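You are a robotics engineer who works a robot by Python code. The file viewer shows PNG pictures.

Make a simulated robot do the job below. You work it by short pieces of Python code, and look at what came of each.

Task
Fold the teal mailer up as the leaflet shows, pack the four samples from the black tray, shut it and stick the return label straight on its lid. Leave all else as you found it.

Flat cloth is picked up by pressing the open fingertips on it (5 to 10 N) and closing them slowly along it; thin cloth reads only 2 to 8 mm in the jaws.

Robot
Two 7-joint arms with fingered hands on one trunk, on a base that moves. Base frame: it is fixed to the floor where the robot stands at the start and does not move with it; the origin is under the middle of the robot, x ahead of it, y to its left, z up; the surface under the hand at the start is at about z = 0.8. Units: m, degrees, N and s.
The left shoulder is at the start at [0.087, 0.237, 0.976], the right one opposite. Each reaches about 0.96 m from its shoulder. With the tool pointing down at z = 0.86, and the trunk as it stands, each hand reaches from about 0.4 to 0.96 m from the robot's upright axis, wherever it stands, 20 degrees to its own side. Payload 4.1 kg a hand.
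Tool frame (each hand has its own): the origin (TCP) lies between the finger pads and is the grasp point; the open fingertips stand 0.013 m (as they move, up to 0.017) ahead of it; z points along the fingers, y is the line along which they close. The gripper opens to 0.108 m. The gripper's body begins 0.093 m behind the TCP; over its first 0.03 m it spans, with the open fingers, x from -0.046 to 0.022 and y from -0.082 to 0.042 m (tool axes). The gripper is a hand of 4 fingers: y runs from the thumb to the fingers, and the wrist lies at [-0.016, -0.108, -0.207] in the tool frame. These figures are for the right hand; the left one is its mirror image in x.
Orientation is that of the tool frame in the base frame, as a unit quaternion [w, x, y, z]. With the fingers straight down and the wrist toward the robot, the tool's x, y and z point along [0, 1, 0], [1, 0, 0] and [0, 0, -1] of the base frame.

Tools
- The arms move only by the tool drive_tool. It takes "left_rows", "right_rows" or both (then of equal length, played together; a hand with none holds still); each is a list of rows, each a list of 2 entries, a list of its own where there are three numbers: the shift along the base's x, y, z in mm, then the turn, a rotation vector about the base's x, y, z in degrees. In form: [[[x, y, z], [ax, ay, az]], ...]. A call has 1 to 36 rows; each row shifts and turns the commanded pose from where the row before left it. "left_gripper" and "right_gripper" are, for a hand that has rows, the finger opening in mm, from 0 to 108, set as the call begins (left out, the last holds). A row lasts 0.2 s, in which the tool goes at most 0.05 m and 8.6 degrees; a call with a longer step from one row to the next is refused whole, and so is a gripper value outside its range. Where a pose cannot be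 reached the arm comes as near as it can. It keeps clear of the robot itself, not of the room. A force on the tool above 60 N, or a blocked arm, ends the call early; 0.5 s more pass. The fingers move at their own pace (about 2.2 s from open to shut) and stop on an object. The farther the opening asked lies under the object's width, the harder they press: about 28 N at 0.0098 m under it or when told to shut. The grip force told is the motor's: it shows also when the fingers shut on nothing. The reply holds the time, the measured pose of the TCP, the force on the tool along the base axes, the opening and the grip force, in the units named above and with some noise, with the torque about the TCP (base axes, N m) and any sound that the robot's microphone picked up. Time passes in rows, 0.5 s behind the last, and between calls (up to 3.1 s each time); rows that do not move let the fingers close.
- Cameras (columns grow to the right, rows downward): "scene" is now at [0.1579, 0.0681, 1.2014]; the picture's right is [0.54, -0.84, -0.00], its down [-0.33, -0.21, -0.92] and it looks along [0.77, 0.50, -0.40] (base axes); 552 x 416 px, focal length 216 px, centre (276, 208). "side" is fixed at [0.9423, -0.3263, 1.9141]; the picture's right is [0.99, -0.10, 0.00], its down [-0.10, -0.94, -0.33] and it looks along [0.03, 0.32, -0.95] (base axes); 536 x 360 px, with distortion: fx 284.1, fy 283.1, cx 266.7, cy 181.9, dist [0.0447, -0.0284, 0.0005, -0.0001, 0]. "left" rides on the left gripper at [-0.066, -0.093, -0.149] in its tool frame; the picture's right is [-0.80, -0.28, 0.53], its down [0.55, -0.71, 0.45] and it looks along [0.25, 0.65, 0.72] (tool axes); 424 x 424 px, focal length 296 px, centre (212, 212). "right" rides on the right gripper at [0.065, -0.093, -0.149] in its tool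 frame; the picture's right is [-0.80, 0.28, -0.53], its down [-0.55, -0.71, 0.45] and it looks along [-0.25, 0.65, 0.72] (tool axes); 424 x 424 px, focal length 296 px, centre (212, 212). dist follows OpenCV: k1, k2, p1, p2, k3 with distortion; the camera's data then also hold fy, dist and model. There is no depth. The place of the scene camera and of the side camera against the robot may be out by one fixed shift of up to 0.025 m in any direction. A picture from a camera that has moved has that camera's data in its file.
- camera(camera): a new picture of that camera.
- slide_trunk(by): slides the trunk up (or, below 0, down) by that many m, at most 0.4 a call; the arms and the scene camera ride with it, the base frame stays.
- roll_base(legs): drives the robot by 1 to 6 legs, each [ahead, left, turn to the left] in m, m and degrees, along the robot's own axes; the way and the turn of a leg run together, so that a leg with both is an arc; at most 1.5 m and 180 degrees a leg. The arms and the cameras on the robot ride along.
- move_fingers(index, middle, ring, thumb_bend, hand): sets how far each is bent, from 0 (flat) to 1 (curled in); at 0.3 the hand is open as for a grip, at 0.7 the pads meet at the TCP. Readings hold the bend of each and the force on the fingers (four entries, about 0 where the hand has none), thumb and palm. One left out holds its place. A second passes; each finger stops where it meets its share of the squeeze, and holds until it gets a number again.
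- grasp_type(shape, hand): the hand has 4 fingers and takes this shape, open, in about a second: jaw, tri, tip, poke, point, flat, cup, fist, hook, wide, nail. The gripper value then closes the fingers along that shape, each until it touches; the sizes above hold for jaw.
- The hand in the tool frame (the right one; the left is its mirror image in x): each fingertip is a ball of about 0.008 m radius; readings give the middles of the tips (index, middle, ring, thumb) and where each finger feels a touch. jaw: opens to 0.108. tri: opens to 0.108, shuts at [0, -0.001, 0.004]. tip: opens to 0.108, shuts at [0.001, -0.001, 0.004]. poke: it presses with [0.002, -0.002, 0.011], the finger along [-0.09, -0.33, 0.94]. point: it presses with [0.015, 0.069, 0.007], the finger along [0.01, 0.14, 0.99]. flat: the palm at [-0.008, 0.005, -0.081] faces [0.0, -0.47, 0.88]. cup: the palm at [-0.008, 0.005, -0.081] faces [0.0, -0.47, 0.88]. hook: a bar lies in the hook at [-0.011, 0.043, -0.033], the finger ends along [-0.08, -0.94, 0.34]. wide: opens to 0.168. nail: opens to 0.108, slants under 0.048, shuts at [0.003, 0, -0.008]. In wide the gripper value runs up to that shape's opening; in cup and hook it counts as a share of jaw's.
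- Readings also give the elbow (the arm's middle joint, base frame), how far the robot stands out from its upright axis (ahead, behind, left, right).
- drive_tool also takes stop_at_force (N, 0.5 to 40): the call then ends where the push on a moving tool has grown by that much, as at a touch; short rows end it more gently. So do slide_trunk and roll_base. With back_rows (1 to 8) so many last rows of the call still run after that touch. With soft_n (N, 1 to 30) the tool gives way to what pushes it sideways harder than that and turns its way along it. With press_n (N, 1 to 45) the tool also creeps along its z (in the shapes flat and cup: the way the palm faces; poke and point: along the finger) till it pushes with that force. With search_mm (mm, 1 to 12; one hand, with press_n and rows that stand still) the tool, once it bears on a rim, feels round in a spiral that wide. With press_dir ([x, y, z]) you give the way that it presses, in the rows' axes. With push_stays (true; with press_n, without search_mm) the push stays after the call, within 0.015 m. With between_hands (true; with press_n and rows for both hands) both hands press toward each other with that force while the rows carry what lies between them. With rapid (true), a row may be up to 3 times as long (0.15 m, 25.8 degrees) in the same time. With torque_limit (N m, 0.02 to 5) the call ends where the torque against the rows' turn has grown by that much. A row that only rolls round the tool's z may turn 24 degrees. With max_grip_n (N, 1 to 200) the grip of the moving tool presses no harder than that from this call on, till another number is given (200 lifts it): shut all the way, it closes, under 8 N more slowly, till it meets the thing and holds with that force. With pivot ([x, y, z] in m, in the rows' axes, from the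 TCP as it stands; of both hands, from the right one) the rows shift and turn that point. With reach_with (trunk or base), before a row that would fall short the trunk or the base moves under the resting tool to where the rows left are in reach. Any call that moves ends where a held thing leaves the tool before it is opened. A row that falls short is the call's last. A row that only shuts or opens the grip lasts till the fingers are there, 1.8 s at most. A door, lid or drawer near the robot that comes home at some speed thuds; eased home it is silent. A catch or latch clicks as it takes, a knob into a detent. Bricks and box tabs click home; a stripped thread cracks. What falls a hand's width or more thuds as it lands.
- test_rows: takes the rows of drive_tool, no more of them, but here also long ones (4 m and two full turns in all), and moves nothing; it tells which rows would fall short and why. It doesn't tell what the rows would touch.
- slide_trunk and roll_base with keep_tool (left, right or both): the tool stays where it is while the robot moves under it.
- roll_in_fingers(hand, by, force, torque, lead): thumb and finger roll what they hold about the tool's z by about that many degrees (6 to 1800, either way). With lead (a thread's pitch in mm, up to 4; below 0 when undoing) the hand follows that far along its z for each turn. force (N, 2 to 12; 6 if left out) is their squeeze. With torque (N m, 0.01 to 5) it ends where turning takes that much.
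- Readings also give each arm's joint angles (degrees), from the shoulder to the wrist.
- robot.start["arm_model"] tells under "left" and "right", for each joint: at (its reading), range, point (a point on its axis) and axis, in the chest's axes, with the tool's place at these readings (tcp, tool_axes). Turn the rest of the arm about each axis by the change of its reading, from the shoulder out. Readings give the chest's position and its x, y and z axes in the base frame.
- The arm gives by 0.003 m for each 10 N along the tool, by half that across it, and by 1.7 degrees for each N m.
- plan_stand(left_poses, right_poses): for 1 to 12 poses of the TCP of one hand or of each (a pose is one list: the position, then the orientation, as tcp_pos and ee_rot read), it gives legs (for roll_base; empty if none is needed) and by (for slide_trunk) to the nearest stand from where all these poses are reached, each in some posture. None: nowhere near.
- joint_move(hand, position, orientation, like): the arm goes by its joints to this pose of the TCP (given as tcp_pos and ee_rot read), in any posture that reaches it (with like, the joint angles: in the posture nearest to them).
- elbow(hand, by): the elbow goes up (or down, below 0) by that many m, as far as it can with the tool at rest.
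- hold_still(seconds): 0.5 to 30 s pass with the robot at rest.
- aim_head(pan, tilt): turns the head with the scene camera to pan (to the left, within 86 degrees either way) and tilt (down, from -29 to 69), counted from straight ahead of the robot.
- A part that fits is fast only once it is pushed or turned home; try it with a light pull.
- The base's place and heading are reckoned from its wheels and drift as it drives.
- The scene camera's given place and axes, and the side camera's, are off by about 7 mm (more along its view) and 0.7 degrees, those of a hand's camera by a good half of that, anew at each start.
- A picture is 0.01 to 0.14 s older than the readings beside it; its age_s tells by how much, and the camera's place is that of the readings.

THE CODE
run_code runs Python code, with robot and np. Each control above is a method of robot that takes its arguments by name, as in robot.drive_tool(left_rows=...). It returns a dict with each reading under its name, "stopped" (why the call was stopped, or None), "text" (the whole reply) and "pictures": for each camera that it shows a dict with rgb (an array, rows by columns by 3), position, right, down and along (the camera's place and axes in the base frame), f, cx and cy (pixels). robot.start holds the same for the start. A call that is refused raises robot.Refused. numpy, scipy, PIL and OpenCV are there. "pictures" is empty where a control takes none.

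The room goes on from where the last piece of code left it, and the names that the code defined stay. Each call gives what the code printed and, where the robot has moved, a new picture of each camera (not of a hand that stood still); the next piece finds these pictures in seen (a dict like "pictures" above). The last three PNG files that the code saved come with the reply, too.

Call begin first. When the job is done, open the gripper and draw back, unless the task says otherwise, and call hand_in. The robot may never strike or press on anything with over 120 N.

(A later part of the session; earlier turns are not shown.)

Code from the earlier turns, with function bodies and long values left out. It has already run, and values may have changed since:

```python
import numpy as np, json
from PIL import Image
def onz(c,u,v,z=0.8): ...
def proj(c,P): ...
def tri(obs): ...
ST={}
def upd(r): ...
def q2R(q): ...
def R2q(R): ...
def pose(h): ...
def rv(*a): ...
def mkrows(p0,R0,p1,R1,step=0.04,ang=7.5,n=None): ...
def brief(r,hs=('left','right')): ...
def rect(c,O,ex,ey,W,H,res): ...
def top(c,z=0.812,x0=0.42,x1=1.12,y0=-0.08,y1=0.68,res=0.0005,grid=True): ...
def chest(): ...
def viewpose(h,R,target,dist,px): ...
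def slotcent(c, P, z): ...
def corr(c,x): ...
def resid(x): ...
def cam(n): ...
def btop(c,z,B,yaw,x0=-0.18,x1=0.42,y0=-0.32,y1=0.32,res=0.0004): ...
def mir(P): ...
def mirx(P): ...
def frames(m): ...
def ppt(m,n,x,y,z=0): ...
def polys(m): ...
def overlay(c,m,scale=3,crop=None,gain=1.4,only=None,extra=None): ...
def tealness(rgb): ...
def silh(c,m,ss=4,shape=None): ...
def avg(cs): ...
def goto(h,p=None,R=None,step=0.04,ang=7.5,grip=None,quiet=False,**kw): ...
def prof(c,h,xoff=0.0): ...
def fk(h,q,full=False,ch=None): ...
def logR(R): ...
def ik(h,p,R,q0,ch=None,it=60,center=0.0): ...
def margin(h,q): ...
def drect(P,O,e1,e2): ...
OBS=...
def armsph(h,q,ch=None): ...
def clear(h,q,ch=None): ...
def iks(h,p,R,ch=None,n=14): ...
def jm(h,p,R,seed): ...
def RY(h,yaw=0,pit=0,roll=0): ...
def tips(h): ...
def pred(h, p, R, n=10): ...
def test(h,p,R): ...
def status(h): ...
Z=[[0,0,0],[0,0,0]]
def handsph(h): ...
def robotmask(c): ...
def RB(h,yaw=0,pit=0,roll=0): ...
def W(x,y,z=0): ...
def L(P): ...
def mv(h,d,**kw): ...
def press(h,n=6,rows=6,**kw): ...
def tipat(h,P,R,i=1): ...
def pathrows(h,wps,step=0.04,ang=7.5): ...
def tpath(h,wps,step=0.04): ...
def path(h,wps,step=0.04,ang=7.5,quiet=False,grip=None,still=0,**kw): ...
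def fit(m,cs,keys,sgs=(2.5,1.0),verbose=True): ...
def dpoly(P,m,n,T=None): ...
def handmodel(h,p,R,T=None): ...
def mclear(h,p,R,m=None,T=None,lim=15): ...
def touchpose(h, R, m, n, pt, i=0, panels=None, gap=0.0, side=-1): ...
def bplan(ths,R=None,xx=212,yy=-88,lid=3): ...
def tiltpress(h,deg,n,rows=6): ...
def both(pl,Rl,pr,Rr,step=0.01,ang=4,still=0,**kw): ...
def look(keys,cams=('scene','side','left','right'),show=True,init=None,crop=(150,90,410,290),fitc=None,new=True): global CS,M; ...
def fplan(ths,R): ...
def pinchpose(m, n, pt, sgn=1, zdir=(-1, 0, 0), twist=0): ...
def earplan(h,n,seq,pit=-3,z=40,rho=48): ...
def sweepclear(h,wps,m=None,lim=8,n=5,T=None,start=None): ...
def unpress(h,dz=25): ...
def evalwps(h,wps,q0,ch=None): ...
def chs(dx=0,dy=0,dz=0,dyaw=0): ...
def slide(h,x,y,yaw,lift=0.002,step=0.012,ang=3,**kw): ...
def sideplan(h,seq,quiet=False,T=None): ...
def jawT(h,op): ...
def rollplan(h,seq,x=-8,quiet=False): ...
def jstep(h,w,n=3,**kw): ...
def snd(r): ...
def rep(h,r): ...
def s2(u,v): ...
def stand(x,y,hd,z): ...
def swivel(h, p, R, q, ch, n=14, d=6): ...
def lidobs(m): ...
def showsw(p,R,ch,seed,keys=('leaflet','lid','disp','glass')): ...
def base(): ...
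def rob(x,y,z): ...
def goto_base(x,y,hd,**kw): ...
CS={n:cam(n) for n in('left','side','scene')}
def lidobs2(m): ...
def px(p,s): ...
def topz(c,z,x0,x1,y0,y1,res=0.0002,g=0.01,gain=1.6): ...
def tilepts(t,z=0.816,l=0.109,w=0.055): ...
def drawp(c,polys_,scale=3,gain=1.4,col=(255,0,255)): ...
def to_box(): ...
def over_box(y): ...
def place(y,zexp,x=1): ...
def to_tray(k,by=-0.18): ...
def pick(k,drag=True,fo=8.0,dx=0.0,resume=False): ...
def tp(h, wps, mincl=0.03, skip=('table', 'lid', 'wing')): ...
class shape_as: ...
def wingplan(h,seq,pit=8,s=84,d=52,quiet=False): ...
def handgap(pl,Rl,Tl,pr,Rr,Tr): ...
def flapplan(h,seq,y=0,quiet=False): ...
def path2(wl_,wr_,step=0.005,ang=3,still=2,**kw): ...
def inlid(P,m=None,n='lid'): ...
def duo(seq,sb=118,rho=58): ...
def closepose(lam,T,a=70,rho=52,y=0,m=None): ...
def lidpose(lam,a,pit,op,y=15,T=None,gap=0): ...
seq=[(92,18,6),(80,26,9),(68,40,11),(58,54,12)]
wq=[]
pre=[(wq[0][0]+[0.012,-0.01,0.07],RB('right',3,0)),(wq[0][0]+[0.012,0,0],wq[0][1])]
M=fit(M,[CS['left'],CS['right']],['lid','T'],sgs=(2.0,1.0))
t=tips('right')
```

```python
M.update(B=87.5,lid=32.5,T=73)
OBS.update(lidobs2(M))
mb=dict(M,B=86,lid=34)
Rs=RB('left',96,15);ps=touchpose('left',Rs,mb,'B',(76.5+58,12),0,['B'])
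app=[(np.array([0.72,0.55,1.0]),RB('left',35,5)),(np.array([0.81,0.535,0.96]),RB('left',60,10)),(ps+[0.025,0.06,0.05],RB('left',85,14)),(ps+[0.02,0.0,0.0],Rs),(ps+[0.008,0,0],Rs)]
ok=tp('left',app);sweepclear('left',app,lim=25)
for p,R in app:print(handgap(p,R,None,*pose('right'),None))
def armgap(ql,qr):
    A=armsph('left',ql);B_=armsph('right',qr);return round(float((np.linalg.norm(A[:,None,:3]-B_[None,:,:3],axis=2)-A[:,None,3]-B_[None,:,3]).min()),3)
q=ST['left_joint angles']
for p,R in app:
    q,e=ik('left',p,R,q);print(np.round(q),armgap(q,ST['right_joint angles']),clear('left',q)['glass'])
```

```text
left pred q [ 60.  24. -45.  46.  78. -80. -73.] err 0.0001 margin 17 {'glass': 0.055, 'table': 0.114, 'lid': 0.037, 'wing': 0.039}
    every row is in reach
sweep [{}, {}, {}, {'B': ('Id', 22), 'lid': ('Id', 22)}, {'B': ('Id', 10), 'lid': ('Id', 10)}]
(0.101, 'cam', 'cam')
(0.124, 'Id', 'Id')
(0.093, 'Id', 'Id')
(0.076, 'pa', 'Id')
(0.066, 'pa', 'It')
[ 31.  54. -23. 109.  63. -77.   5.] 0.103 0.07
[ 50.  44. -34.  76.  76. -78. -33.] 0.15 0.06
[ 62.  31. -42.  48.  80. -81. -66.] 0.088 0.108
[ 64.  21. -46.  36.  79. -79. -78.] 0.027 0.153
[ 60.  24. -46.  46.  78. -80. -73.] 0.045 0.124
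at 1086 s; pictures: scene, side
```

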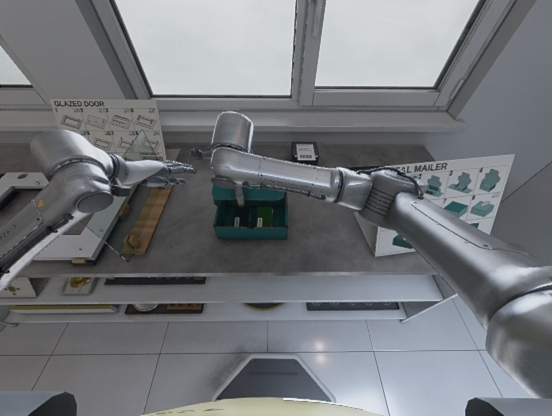

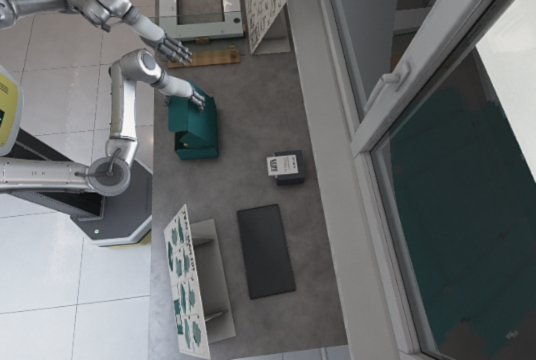

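```python
for ys,yw in((12,96),(35,96),(45,96),(35,100)):
    Rs=RB('left',yw,15);ps=touchpose('left',Rs,mb,'B',(76.5+58,ys),0,['B'])
    ql,e=ik('left',ps,Rs,[60,24,-46,46,78,-80,-73]);q=ST['right_joint angles'];g=[]
    for l in(55,45,35,24):
        p,R,op,m=closepose(l,103,y=12);q,e=ik('right',p,R,q);g.append(armgap(ql,q))
    print(ys,yw,np.round(ql),clear('left',ql)['glass'],g)
```

```text
12 96 [ 59.  26. -45.  51.  78. -80. -71.] 0.111 [0.049, 0.057, 0.074, 0.104]
35 96 [ 58.  27. -45.  51.  78. -80. -73.] 0.103 [0.065, 0.072, 0.087, 0.115]
45 96 [ 58.  28. -45.  50.  79. -81. -74.] 0.1 [0.072, 0.078, 0.093, 0.119]
35 100 [ 61.  25. -46.  44.  80. -81. -79.] 0.122 [0.054, 0.062, 0.078, 0.107]
at 1086 s; pictures: none, as the robot has not moved
```

```python
Rs=RB('left',96,15);ps=touchpose('left',Rs,mb,'B',(76.5+58,38),0,['B'])
app=[(np.array([0.72,0.535,1.025]),RB('left',30,5)),(np.array([0.81,0.53,0.985]),RB('left',55,10)),(ps+[0.018,0.05,0.07],RB('left',82,14)),(ps+[0.014,0.005,0.005],Rs),(ps+[0.007,0,0],Rs)]
ok=tp('left',app,mincl=0.055);sweepclear('left',app,lim=25)
q=ST['left_joint angles']
for p,R in app:
    q,e=ik('left',p,R,q);print(np.round(q),armgap(q,ST['right_joint angles']),clear('left',q)['glass'],handgap(p,R,None,*pose('right'),None))
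assert ok
path('left',app[:3],step=0.025,quiet=True);status('left');print(armgap(ST['left_joint angles'],ST['right_joint angles']))
assert tp('left',app[3:],mincl=0.05)
path('left',app[3:],step=0.012,stop_at_force=5,still=2);status('left');print(armgap(ST['left_joint angles'],ST['right_joint angles']))
look(None,crop=(110,80,400,290))
```

```text
left pred q [ 60.  26. -44.  46.  78. -81. -75.] err 0.0003 margin 17 {'glass': 0.065, 'table': 0.115, 'lid': 0.043, 'wing': 0.042}
    every row is in reach
sweep [{}, {}, {}, {'B': ('Id', 16), 'lid': ('Id', 16), 'wL': ('Td', 23)}, {'B': ('Id', 9), 'eBL': ('Td', 19), 'lid': ('Id', 9), 'wL': ('Td', 17), 'sL': ('Td', 20), 'tL': ('Td', 23), 'iL': ('Td', 23)}]
[ 33.  53. -23. 112.  60. -80.  13.] 0.081 0.084 (0.079, 'cam', 'cam')
[ 50.  45. -33.  79.  74. -79. -26.] 0.135 0.069 (0.128, 'Id', 'Id')
[ 60.  35. -41.  55.  80. -82. -60.] 0.111 0.093 (0.093, 'Id', 'Id')
[ 62.  25. -45.  42.  80. -80. -77.] 0.057 0.125 (0.08, 'Ip', 'It')
[ 60.  26. -45.  46.  79. -80. -75.] 0.061 0.114 (0.077, 'Ip', 'It')
left q [58.4, 34.9, -38.7, 58.1, 77.9, -83.8, -59.1] elb [0.5002, 0.5996, 1.1655] {'glass': 0.085, 'rack': 0.24, 'leaflet': 0.537, 'leaflet2': 0.27, 'window': 0.272, 'table': 0.188, 'disp': 0.344, 'lid': 0.103, 'wing': 0.094}
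0.113
left pred q [ 59.  26. -43.  48.  77. -81. -74.] err 0.0003 margin 32 {'glass': 0.097, 'table': 0.115, 'lid': 0.043, 'wing': 0.042}
    every row is in reach
left p [0.8279 0.4428 0.8597] F [0.5, -0.7, 0.1] op 0.1034 gf 0.0 ff [0.0, 0.0, 0.0, 0.0, 0.1, 0.0]
  TXT: left joints allow a turn about the tool's z of: [10.0, -90.0]
  err mm [ 1.  -3.2 -0.9] deg [-0.4  0.2  0.5] meanF [0.27, -0.21, -0.16] touch None
left q [58.6, 26.3, -42.5, 48.8, 76.9, -81.5, -73.5] elb [0.5088, 0.5468, 1.1412] {'glass': 0.107, 'rack': 0.233, 'leaflet': 0.489, 'leaflet2': 0.27, 'window': 0.268, 'table': 0.117, 'disp': 0.28, 'lid': 0.044, 'wing': 0.041}
0.062
at 1094 s; pictures: scene, left, side, v.png
```

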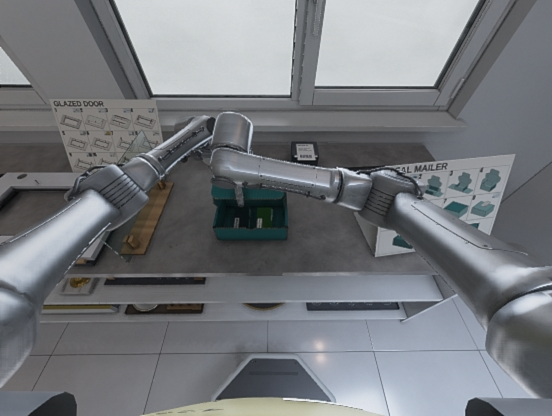

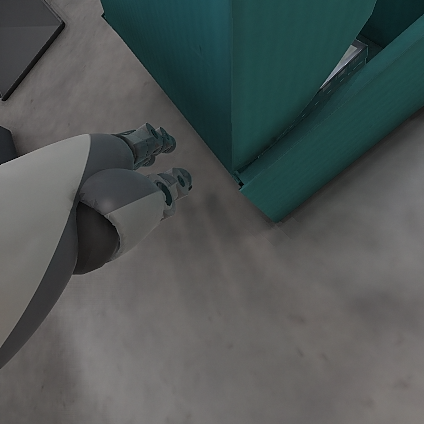

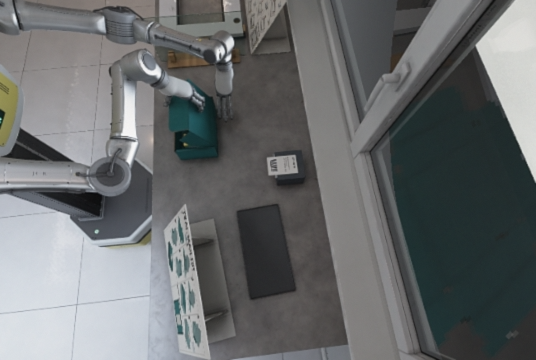

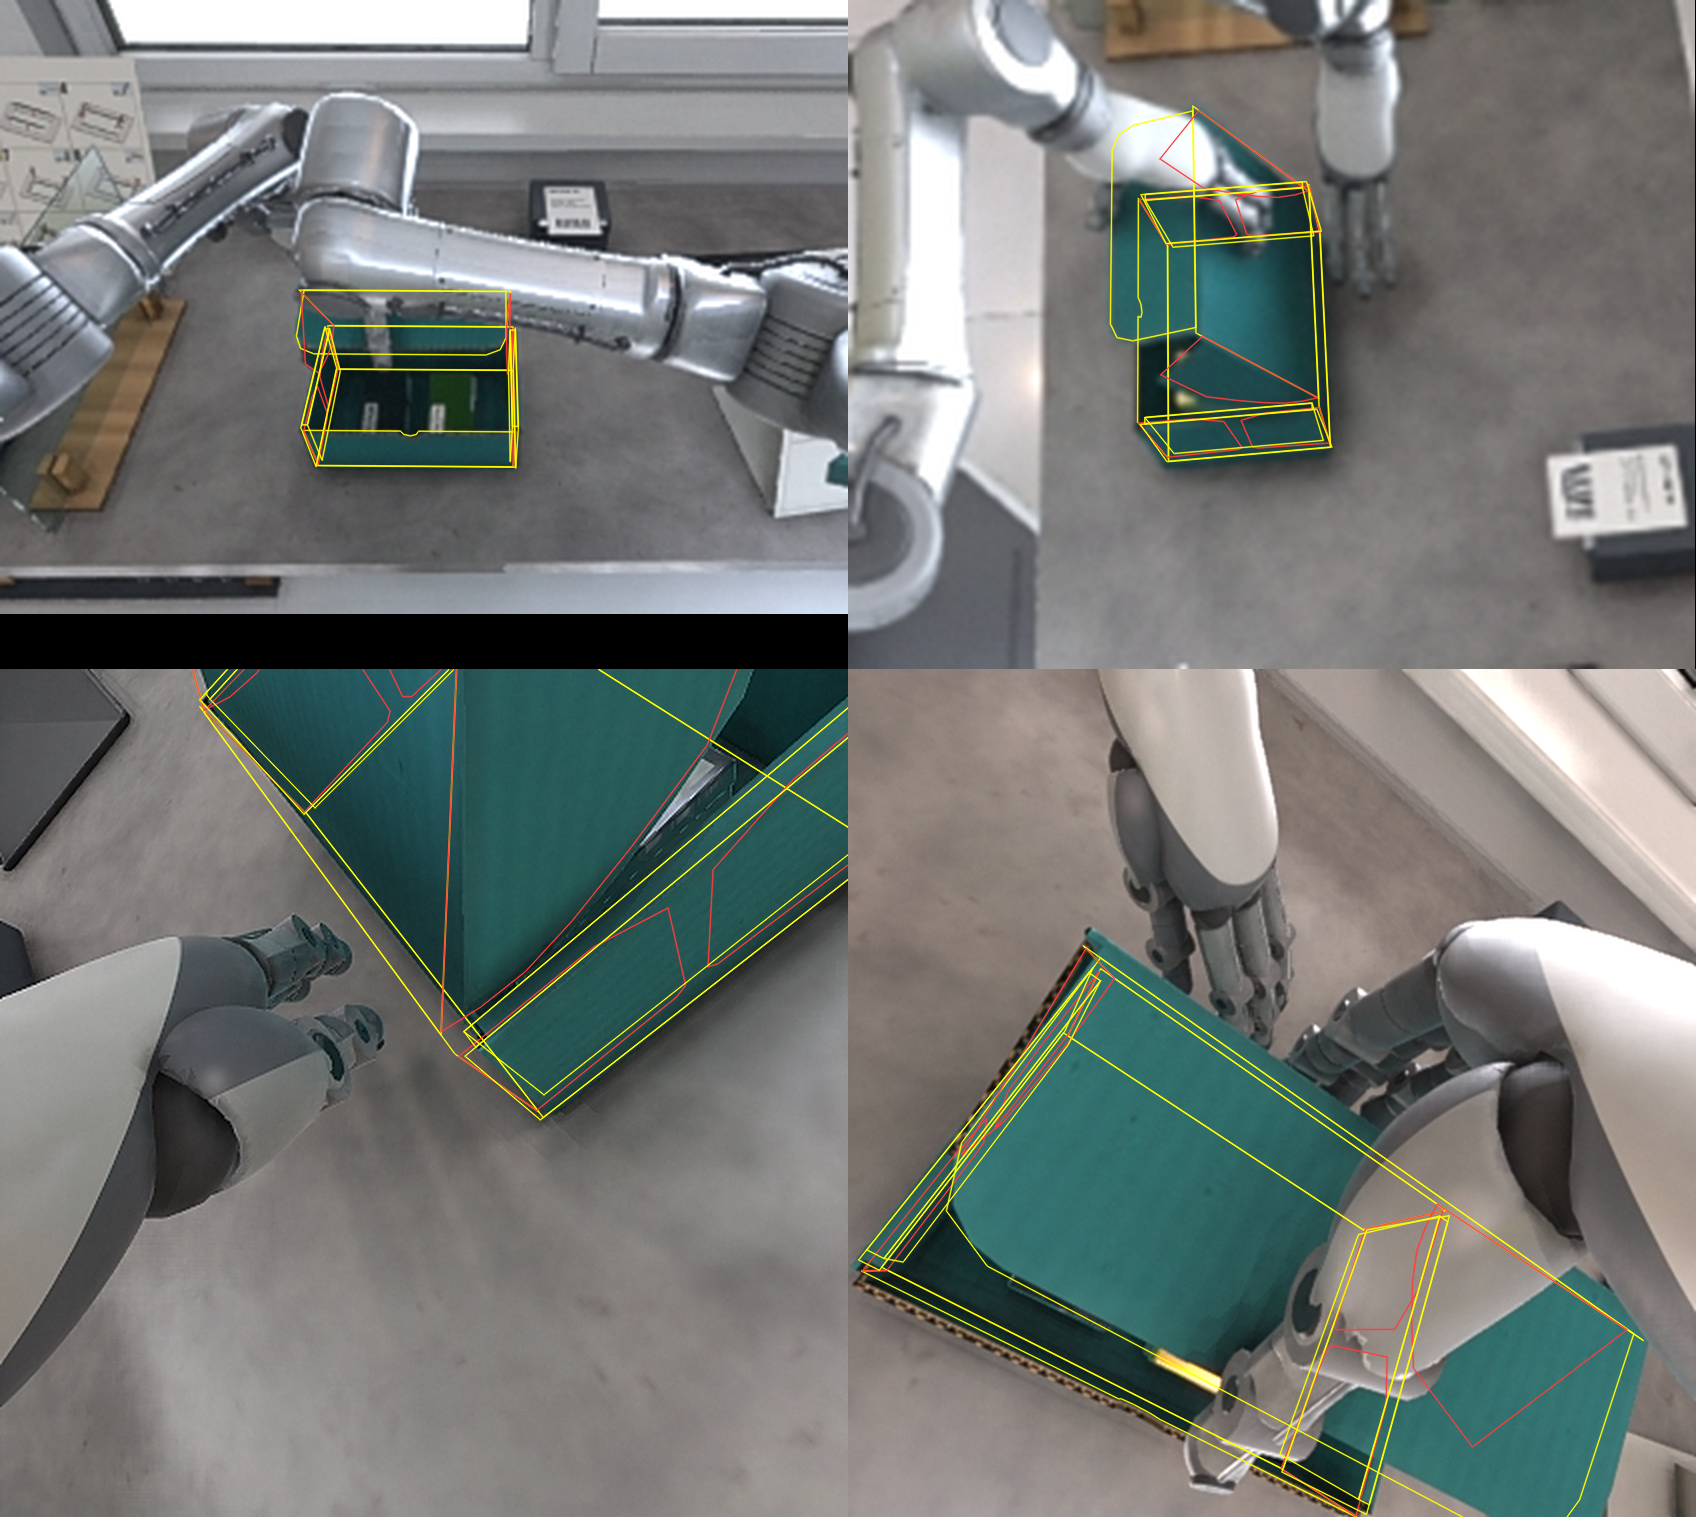

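```python
for k in range(9):
    r=upd(robot.drive_tool(left_rows=[[[-2,0,0],[0,0,0]],Z,Z]))
    print(k,L(tips('left')[0]).round(1),L(tips('left')[3]).round(1),r['left_finger forces'],r.get('left_mean force'),r.get('left_touch'))
    if max(r['left_finger forces'])>0.35:break
look(None,init={'B':90.5,'lid':28.3,'T':74},crop=(110,80,400,290))
```

```text
0 [98.  35.9 59.7] [101.1  84.8  75.8] [0.0, 0.0, 0.0, 0.0, 0.0, 0.0] [-0.45, 0.45, -0.12] None
1 [94.2 34.4 60.8] [97.3 83.2 76.9] [0.1, 0.1, 0.0, 0.0, 0.0, 0.0] [-0.03, -0.07, 0.21] None
2 [93.6 35.4 61.1] [96.7 84.2 77.2] [0.0, 0.1, 0.1, 0.0, 0.1, 0.0] [-0.26, -0.22, 0.39] None
3 [91.4 34.8 60. ] [94.5 83.6 76.1] [0.1, 0.1, 0.0, 0.0, 0.1, 0.0] [-0.27, -0.08, 0.04] None
4 [89.6 35.  60.2] [92.7 83.8 76.3] [0.0, 0.0, 0.0, 0.1, 0.0, 0.1] [-0.08, 0.29, -0.06] None
5 [86.6 35.3 59.7] [89.6 84.2 75.9] [0.1, 0.1, 0.1, 0.1, 0.0, 0.0] [0.42, -0.1, 0.23] None
6 [84.9 34.6 59.9] [87.9 83.5 76.1] [0.0, 0.1, 0.0, 0.0, 0.0, 0.0] [0.18, -0.08, 0.05] None
7 [83.3 34.8 60.3] [86.3 83.7 76.5] [0.0, 0.0, 0.0, 0.1, 0.1, 0.1] [0.34, -0.05, -0.1] None
8 [80.  35.1 59.5] [83.  84.  75.7] [0.0, 0.0, 0.0, 0.0, 0.1, 0.0] [0.32, 0.01, -0.09] None
at 1103 s; pictures: scene, right, left, side, v.png
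```

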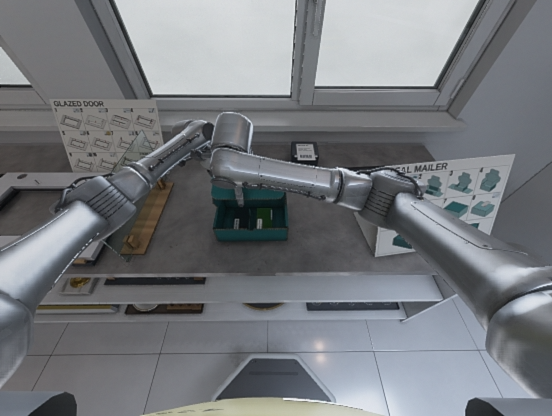

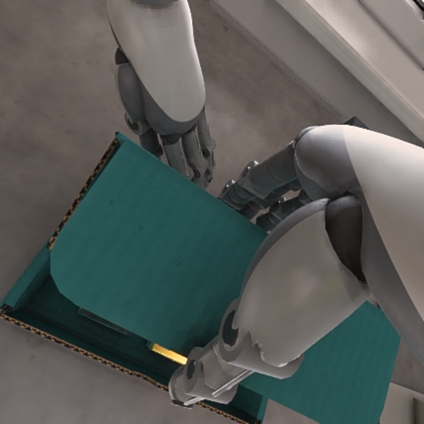

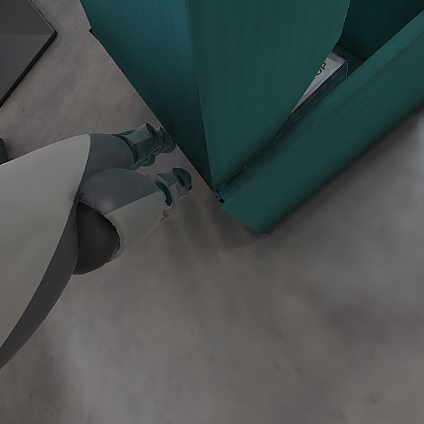

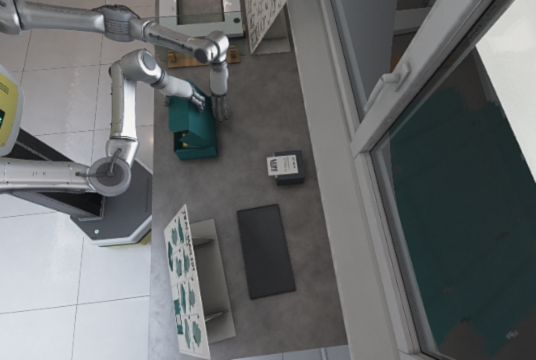

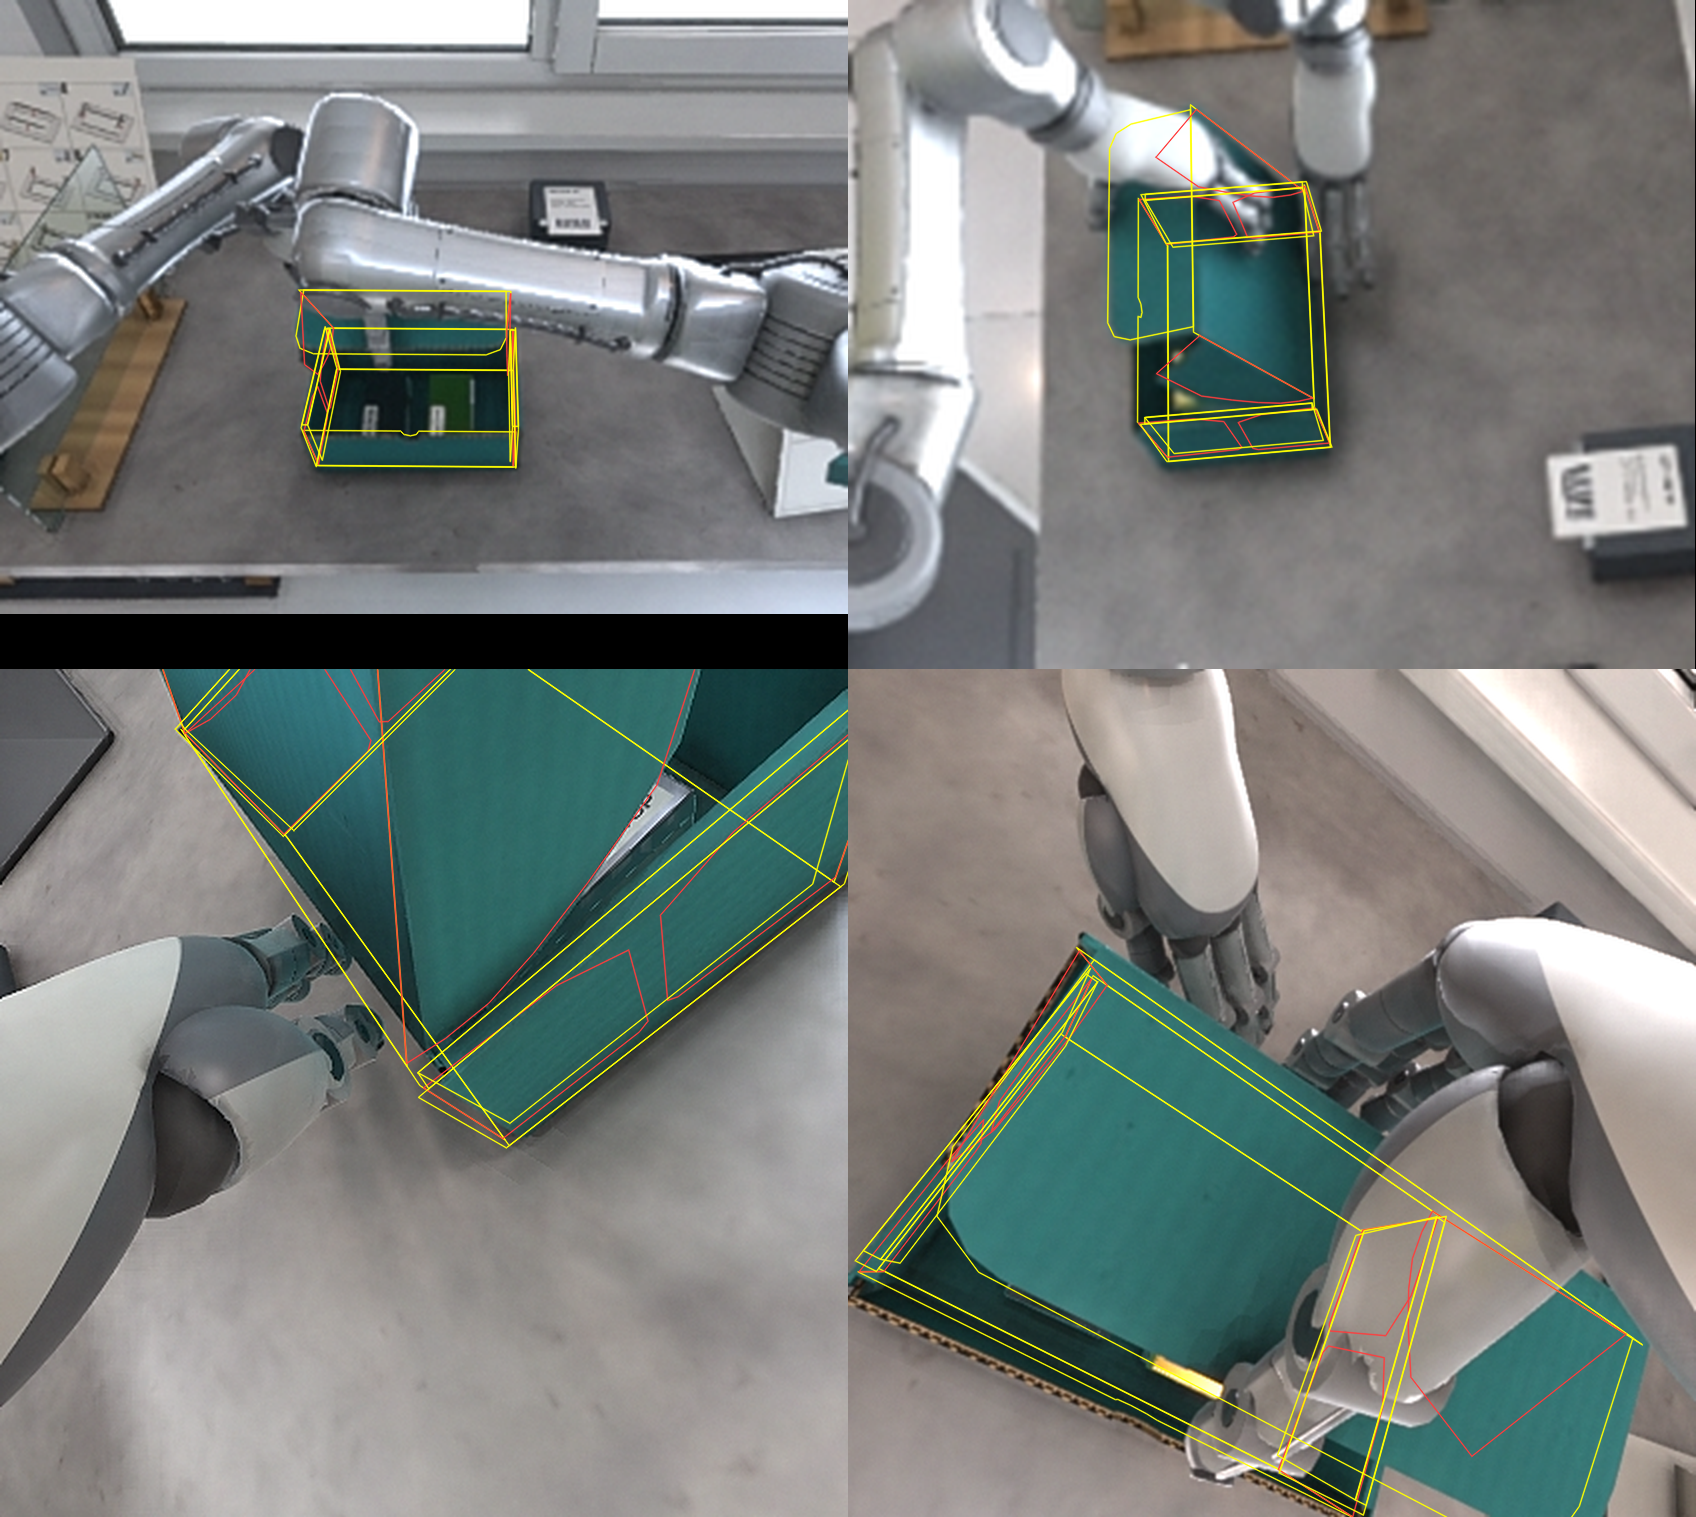

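```python
from scipy.optimize import least_squares
def pfit(obs,keys,m0=None,prior=None):
    m0=dict(m0 or M);sc={'x':0.001,'y':0.001}
    def f(v):
        m=dict(m0);m.update({k:m0[k]+v[i]*sc.get(k,1) for i,k in enumerate(keys)});o=[]
        for c,n,pt,uv in obs:o+=list(np.array(proj(c,ppt(m,n,*pt))).ravel()-np.array(uv))
        return np.r_[o,[v[i]*(prior or {}).get(k,0.02) for i,k in enumerate(keys)]]
    s=least_squares(f,np.zeros(len(keys)));m=dict(m0);m.update({k:m0[k]+s.x[i]*sc.get(k,1) for i,k in enumerate(keys)})
    print({k:round(m[k],4) for k in keys},s.fun[:2*len(obs)].round(1));return m
def big(c,name,s=3,gain=1.6):
    Image.fromarray(np.clip(c['rgb']*gain,0,255).astype(np.uint8)).resize((c['rgb'].shape[1]*s,c['rgb'].shape[0]*s),Image.LANCZOS).save(name)
M.update(x=0.6985,y=0.3025,yaw=0.3,B=90,lid=27.3,T=75)
look(None,new=False,crop=(110,80,400,290))
```

```text
at 1103 s; pictures: v.png
```

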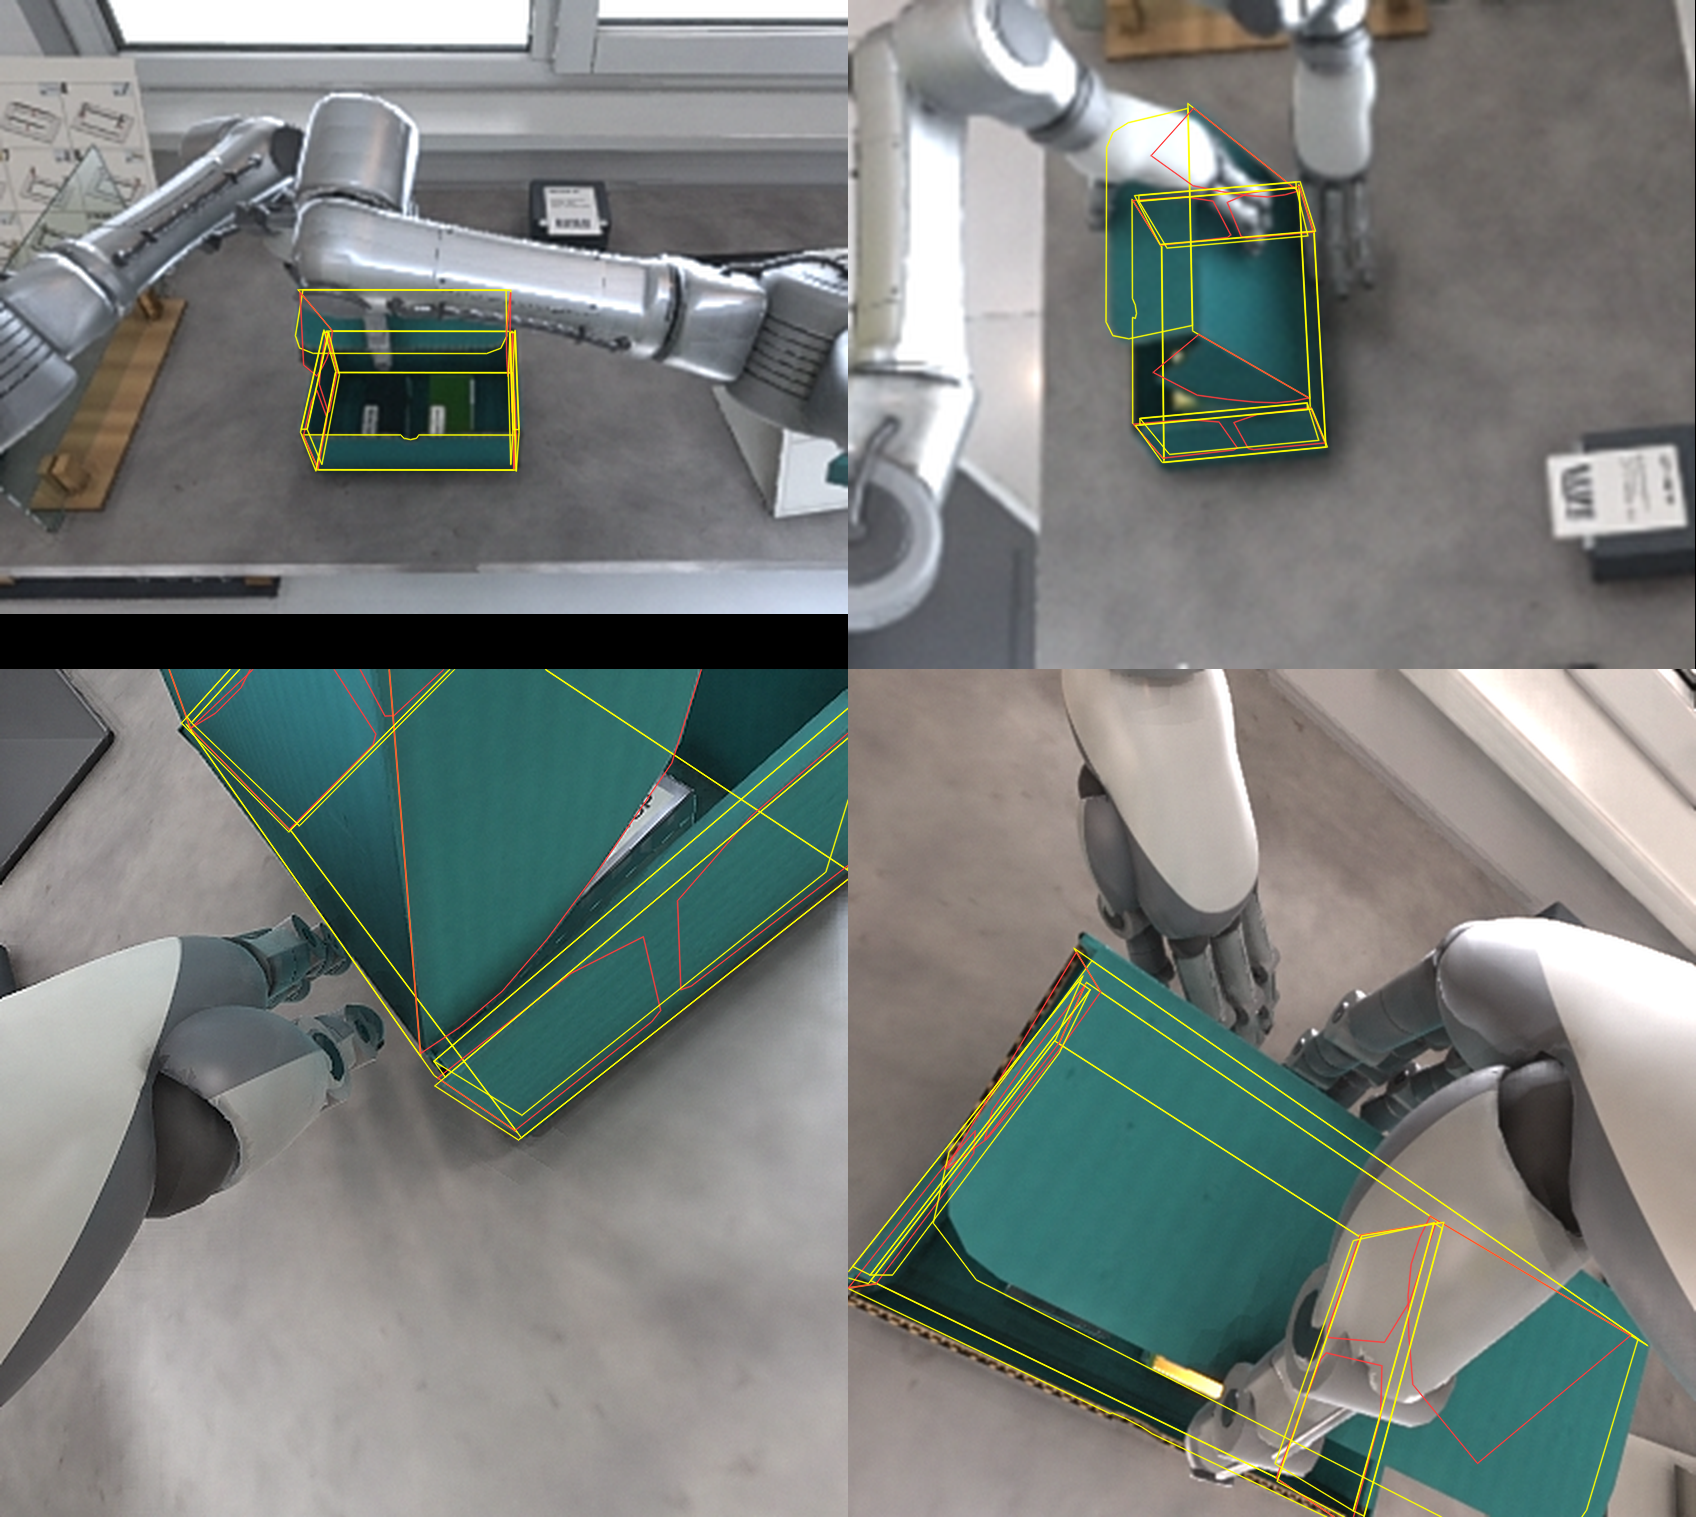

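```python
M.update(F=86,lid=26.8,T=75)
t=tips('right');print(inlid(t[0]).round(1),inlid(t[1]).round(1),inlid(t[3],n='T').round(1))
plan=[(57,62,53,80),(54,66,55,60),(52,72,55,52),(50,82,55,52),(48,92,55,52),(45,103,55,52)]
CW=[]
q=ST['right_joint angles']
for lam,T,a,rho in plan:
    p,R,op,m=closepose(lam,T,a,rho,y=20);CW.append((p,R,op));q,e=ik('right',p,R,q)
    print(lam,T,p.round(3),'pit',round(np.degrees(np.arcsin(-R[2,1])),1),'op',round(op,1),mclear('right',p,R,dict(m,T=max(T,75)),jawT('right',op),lim=15),np.round(q),armgap(ST['left_joint angles'],q))
```

```text
[252.9  30.2  -8.4] [250.9  13.6 -13.8] [390.   17.    0.5]
57 62 [0.673 0.329 0.992] pit 19.6 op 109.0 {'lid': ('Mt', -1)} [  65.   12.  -61.   94.   47. -101.   81.] 0.076
54 66 [0.678 0.328 0.985] pit 19.5 op 91.2 {'lid': ('Mt', -1), 'T': ('Tt', 9)} [  64.   12.  -61.   92.   46. -100.   80.] 0.074
52 72 [0.679 0.327 0.98 ] pit 17.0 op 82.1 {'lid': ('Mt', -1), 'T': ('Tt', 3)} [ 64.  12. -62.  94.  43. -99.  81.] 0.073
50 82 [0.676 0.327 0.972] pit 10.2 op 77.6 {'lid': ('Mt', -1), 'T': ('Tt', 0)} [ 62.  13. -66.  98.  36. -98.  85.] 0.075
48 92 [0.675 0.327 0.965] pit 3.4 op 72.4 {'lid': ('Mt', -1), 'T': ('Tt', 0)} [ 61.  14. -70. 101.  28. -97.  88.] 0.077
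45 103 [0.674 0.326 0.956] pit -4.8 op 65.9 {'lid': ('It', -1), 'T': ('Tt', 0)} [ 59.  15. -75. 103.  18. -96.  92.] 0.083
at 1103 s; pictures: none, as the robot has not moved
```

```python
assert tp('right',[w[:2] for w in CW])
for i,w in enumerate(CW[:5]):
    r=jstep('right',(w[0],w[1],min(108,w[2])),n=4,stop_at_force=9)
    print('   L',r['left_finger forces'],r['left_contact_force'])
    if r['stopped']:break
look(None,init={'lid':42,'T':92},crop=(110,80,400,290))
t=tips('right');print(inlid(t[0]).round(1),inlid(t[1]).round(1),inlid(t[3],n='T').round(1))
```

```text
right pred q [ 59.  15. -75. 103.  18. -96.  92.] err 0.0001 margin 14 {'leaflet': 0.149, 'lid': -0.03, 'wing': 0.036}
    every row is in reach
op 108 -> 0.1045 f [ 28.  26. 166.] th [-81.  19. 210.] F [1.7, -0.2, 1.1] ff [1.7, 0.1, 0.0, 0.0, 0.0, 0.0] gf 0.0  []
   L [0.1, 0.0, 0.0, 0.1, 0.0, 0.0] [-0.7, 0.5, -0.1]
op 91 -> 0.0932 f [ 28.  25. 165.] th [-71.  20. 201.] F [1.7, 0.7, 0.6] ff [0.6, 0.9, 0.7, 0.1, 1.3, 0.0] gf 5.2  []
   L [0.0, 0.0, 0.0, 0.0, 0.0, 0.1] [0.2, 0.2, 0.9]
op 82 -> 0.0792 f [ 24.  25. 162.] th [-64.  20. 190.] F [-0.5, 0.1, 3.3] ff [0.5, 1.8, 0.5, 0.0, 2.1, 0.0] gf 3.9  []
   L [0.1, 0.0, 0.0, 0.0, 0.1, 0.1] [-0.3, 0.3, 0.6]
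op 78 -> 0.0803 f [ 22.  26. 159.] th [-69.  20. 179.] F [-0.2, 0.8, 1.8] ff [0.0, 0.1, 0.0, 0.1, 1.7, 0.0] gf 0.0 stopped in row 4 (right hand): the held thing left the tool; the commanded pose is now the measured one []
   L [0.0, 0.0, 0.1, 0.1, 0.0, 0.1] [0.5, -1.4, 0.2]
[251.5  34.9  -9.8] [250.4  16.6 -11.2] [350.2  19.7 -20.4]
at 1110 s; pictures: scene, right, side, v.png
```

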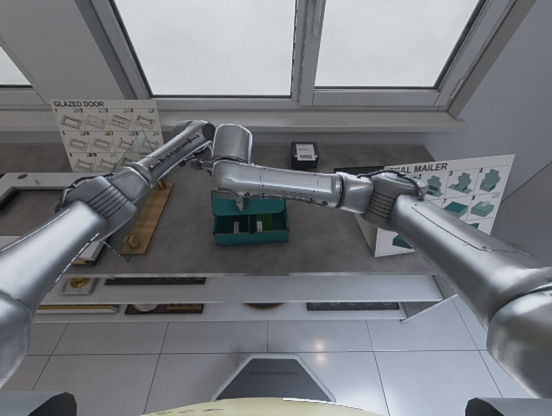

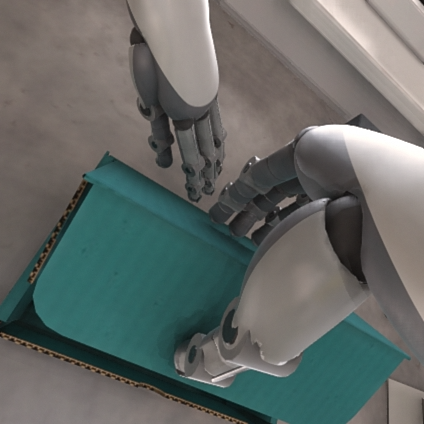

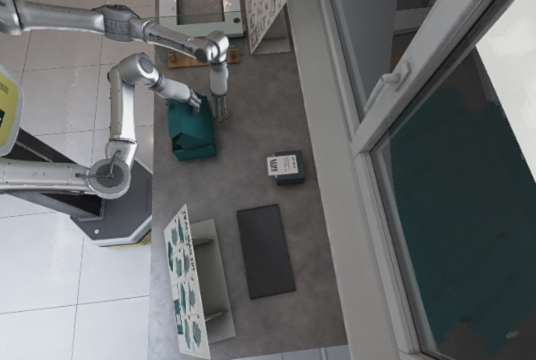

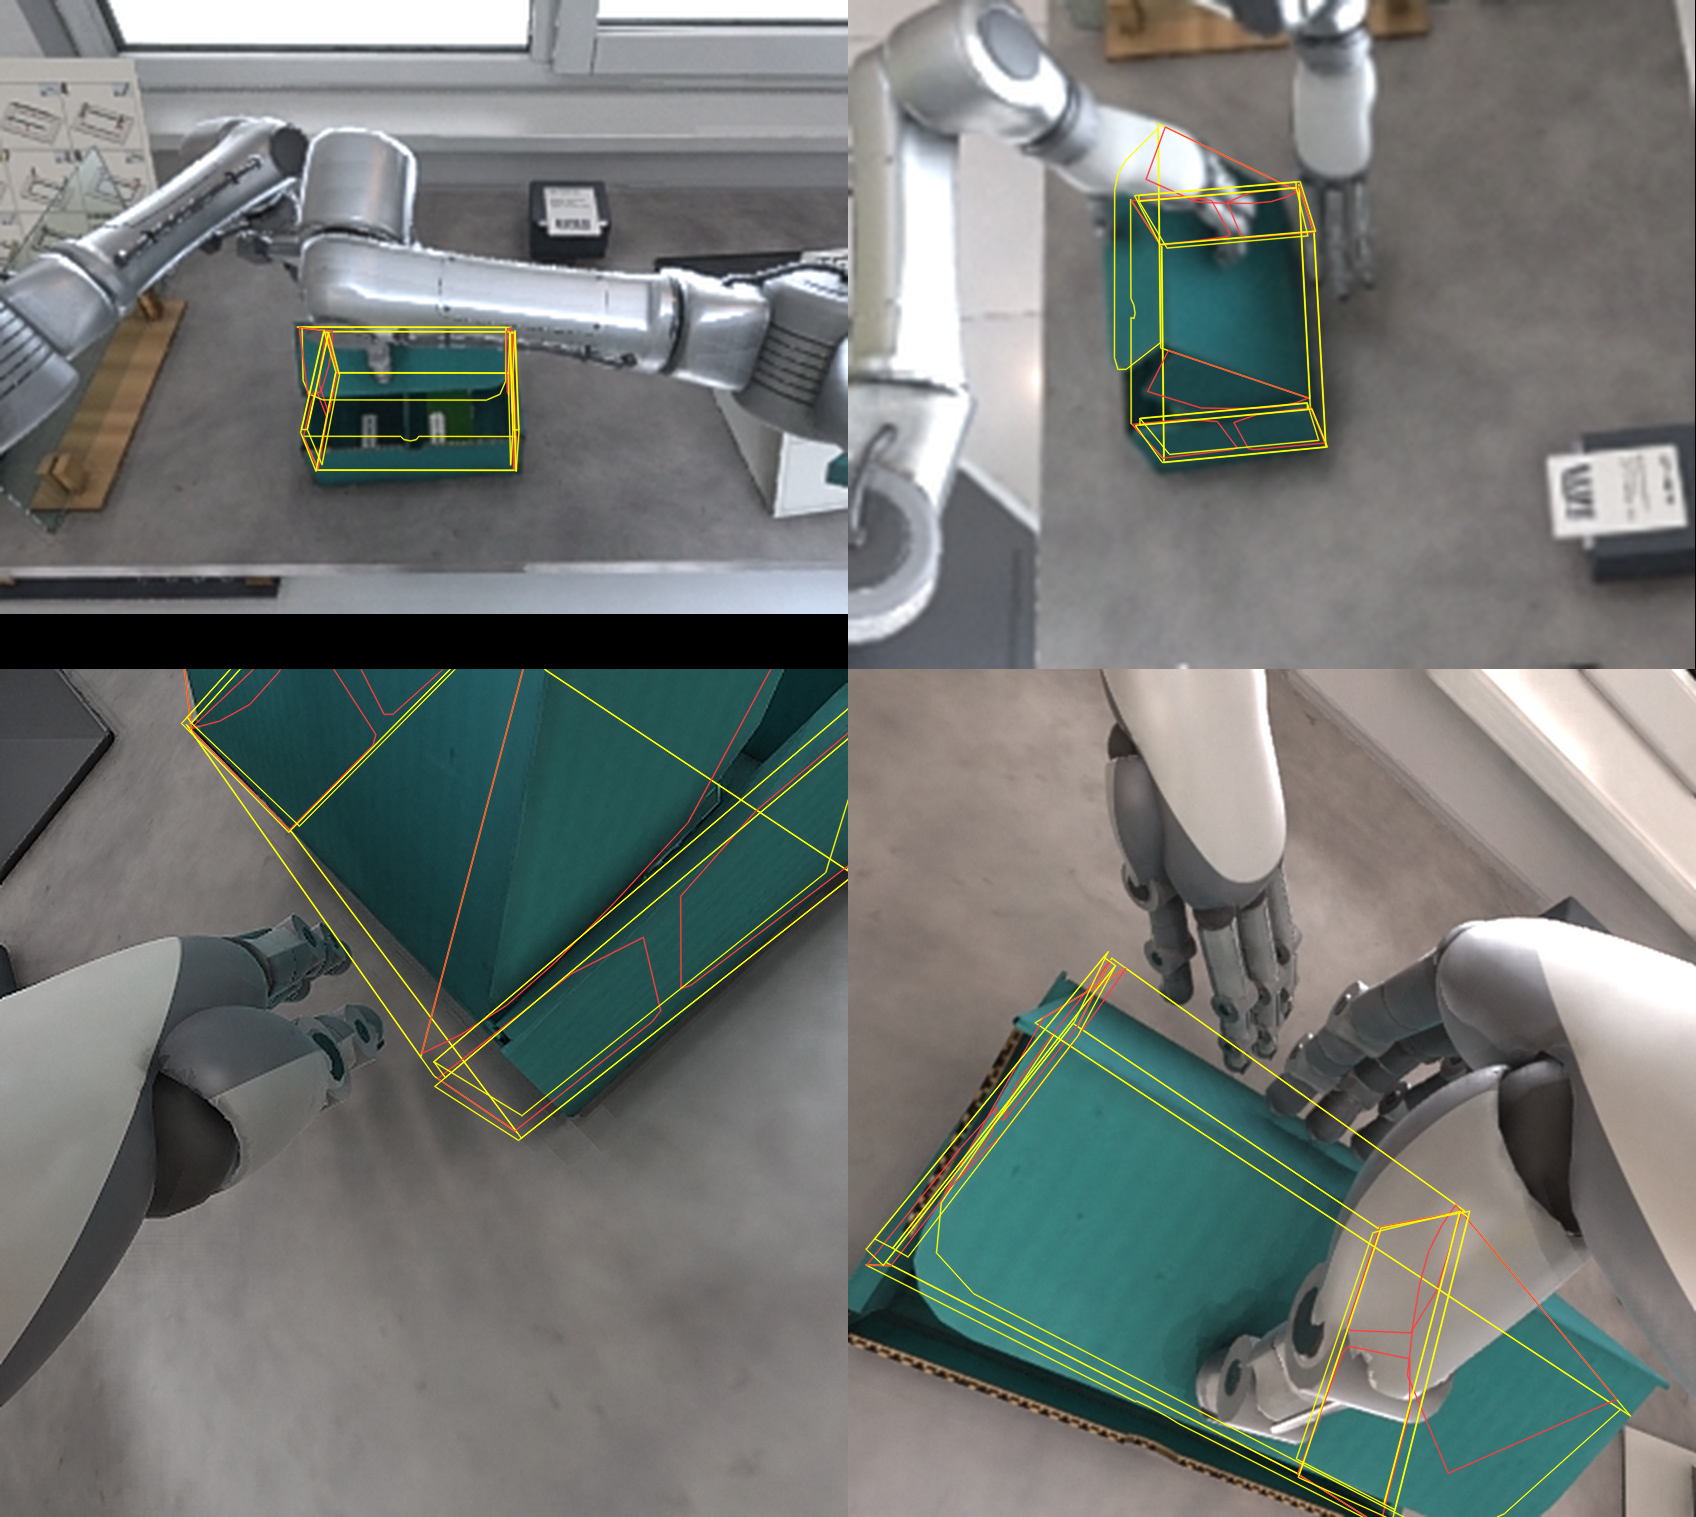

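```python
obs=[(CS['left'],'B',(157.5,117.5,0),(500/2-.25,(1030-669)/2-.25)),(CS['left'],'base',(76.5,120.5,0),(576/2-.25,(1114-669)/2-.25)),(CS['left'],'B',(157.5,-117.5,0),(192/2-.25,(725-669)/2-.25)),
(CS['right'],'lid',(307,109.5,0),((1016-848)/2-.25,(1024-669)/2-.25)),(CS['right'],'lid',(307,-109.5,0),((1664-848)/2-.25,(1386-669)/2-.25)),(CS['right'],'F',(-147,0,0),((1130-848)/2-.25,(1441-669)/2-.25)),(CS['right'],'T',(376,98.5,0),((920-848)/2-.25,(1300-669)/2-.25)),
(CS['right'],'B',(157.5,117.5,0),((1062-848)/2-.25,(976-669)/2-.25))]
M=pfit(obs,['x','y','yaw','B','lid','T','F'],dict(M,x=0.685,yaw=3,lid=38,T=82))
look(None,new=False,crop=(110,80,400,290))
t=tips('right');print(inlid(t[0]).round(1),inlid(t[1]).round(1),inlid(t[3],n='T').round(1));print([L(x).round(1) for x in tips('left')])
```

```text
{'x': np.float64(0.6849), 'y': np.float64(0.3041), 'yaw': np.float64(4.7054), 'B': np.float64(89.9484), 'lid': np.float64(35.0531), 'T': np.float64(92.8251), 'F': np.float64(86.1824)} [ 4.1  6.2  0.5  0.8  2.9 -0.4  1.2  0.   0.1  1.3  6.5  2.7 -1.5 -1.   4.5  2.3]
[242.8  30.5 -11.3] [242.8  12.1 -11.7] [358.6  22.1  -6.2]
[array([100.8,  25. ,  59.5]), array([122.3,  11.9,  52.4]), array([147.3,  15.2,  58.7]), array([108. ,  73.4,  75.8])]
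at 1110 s; pictures: v.png
```

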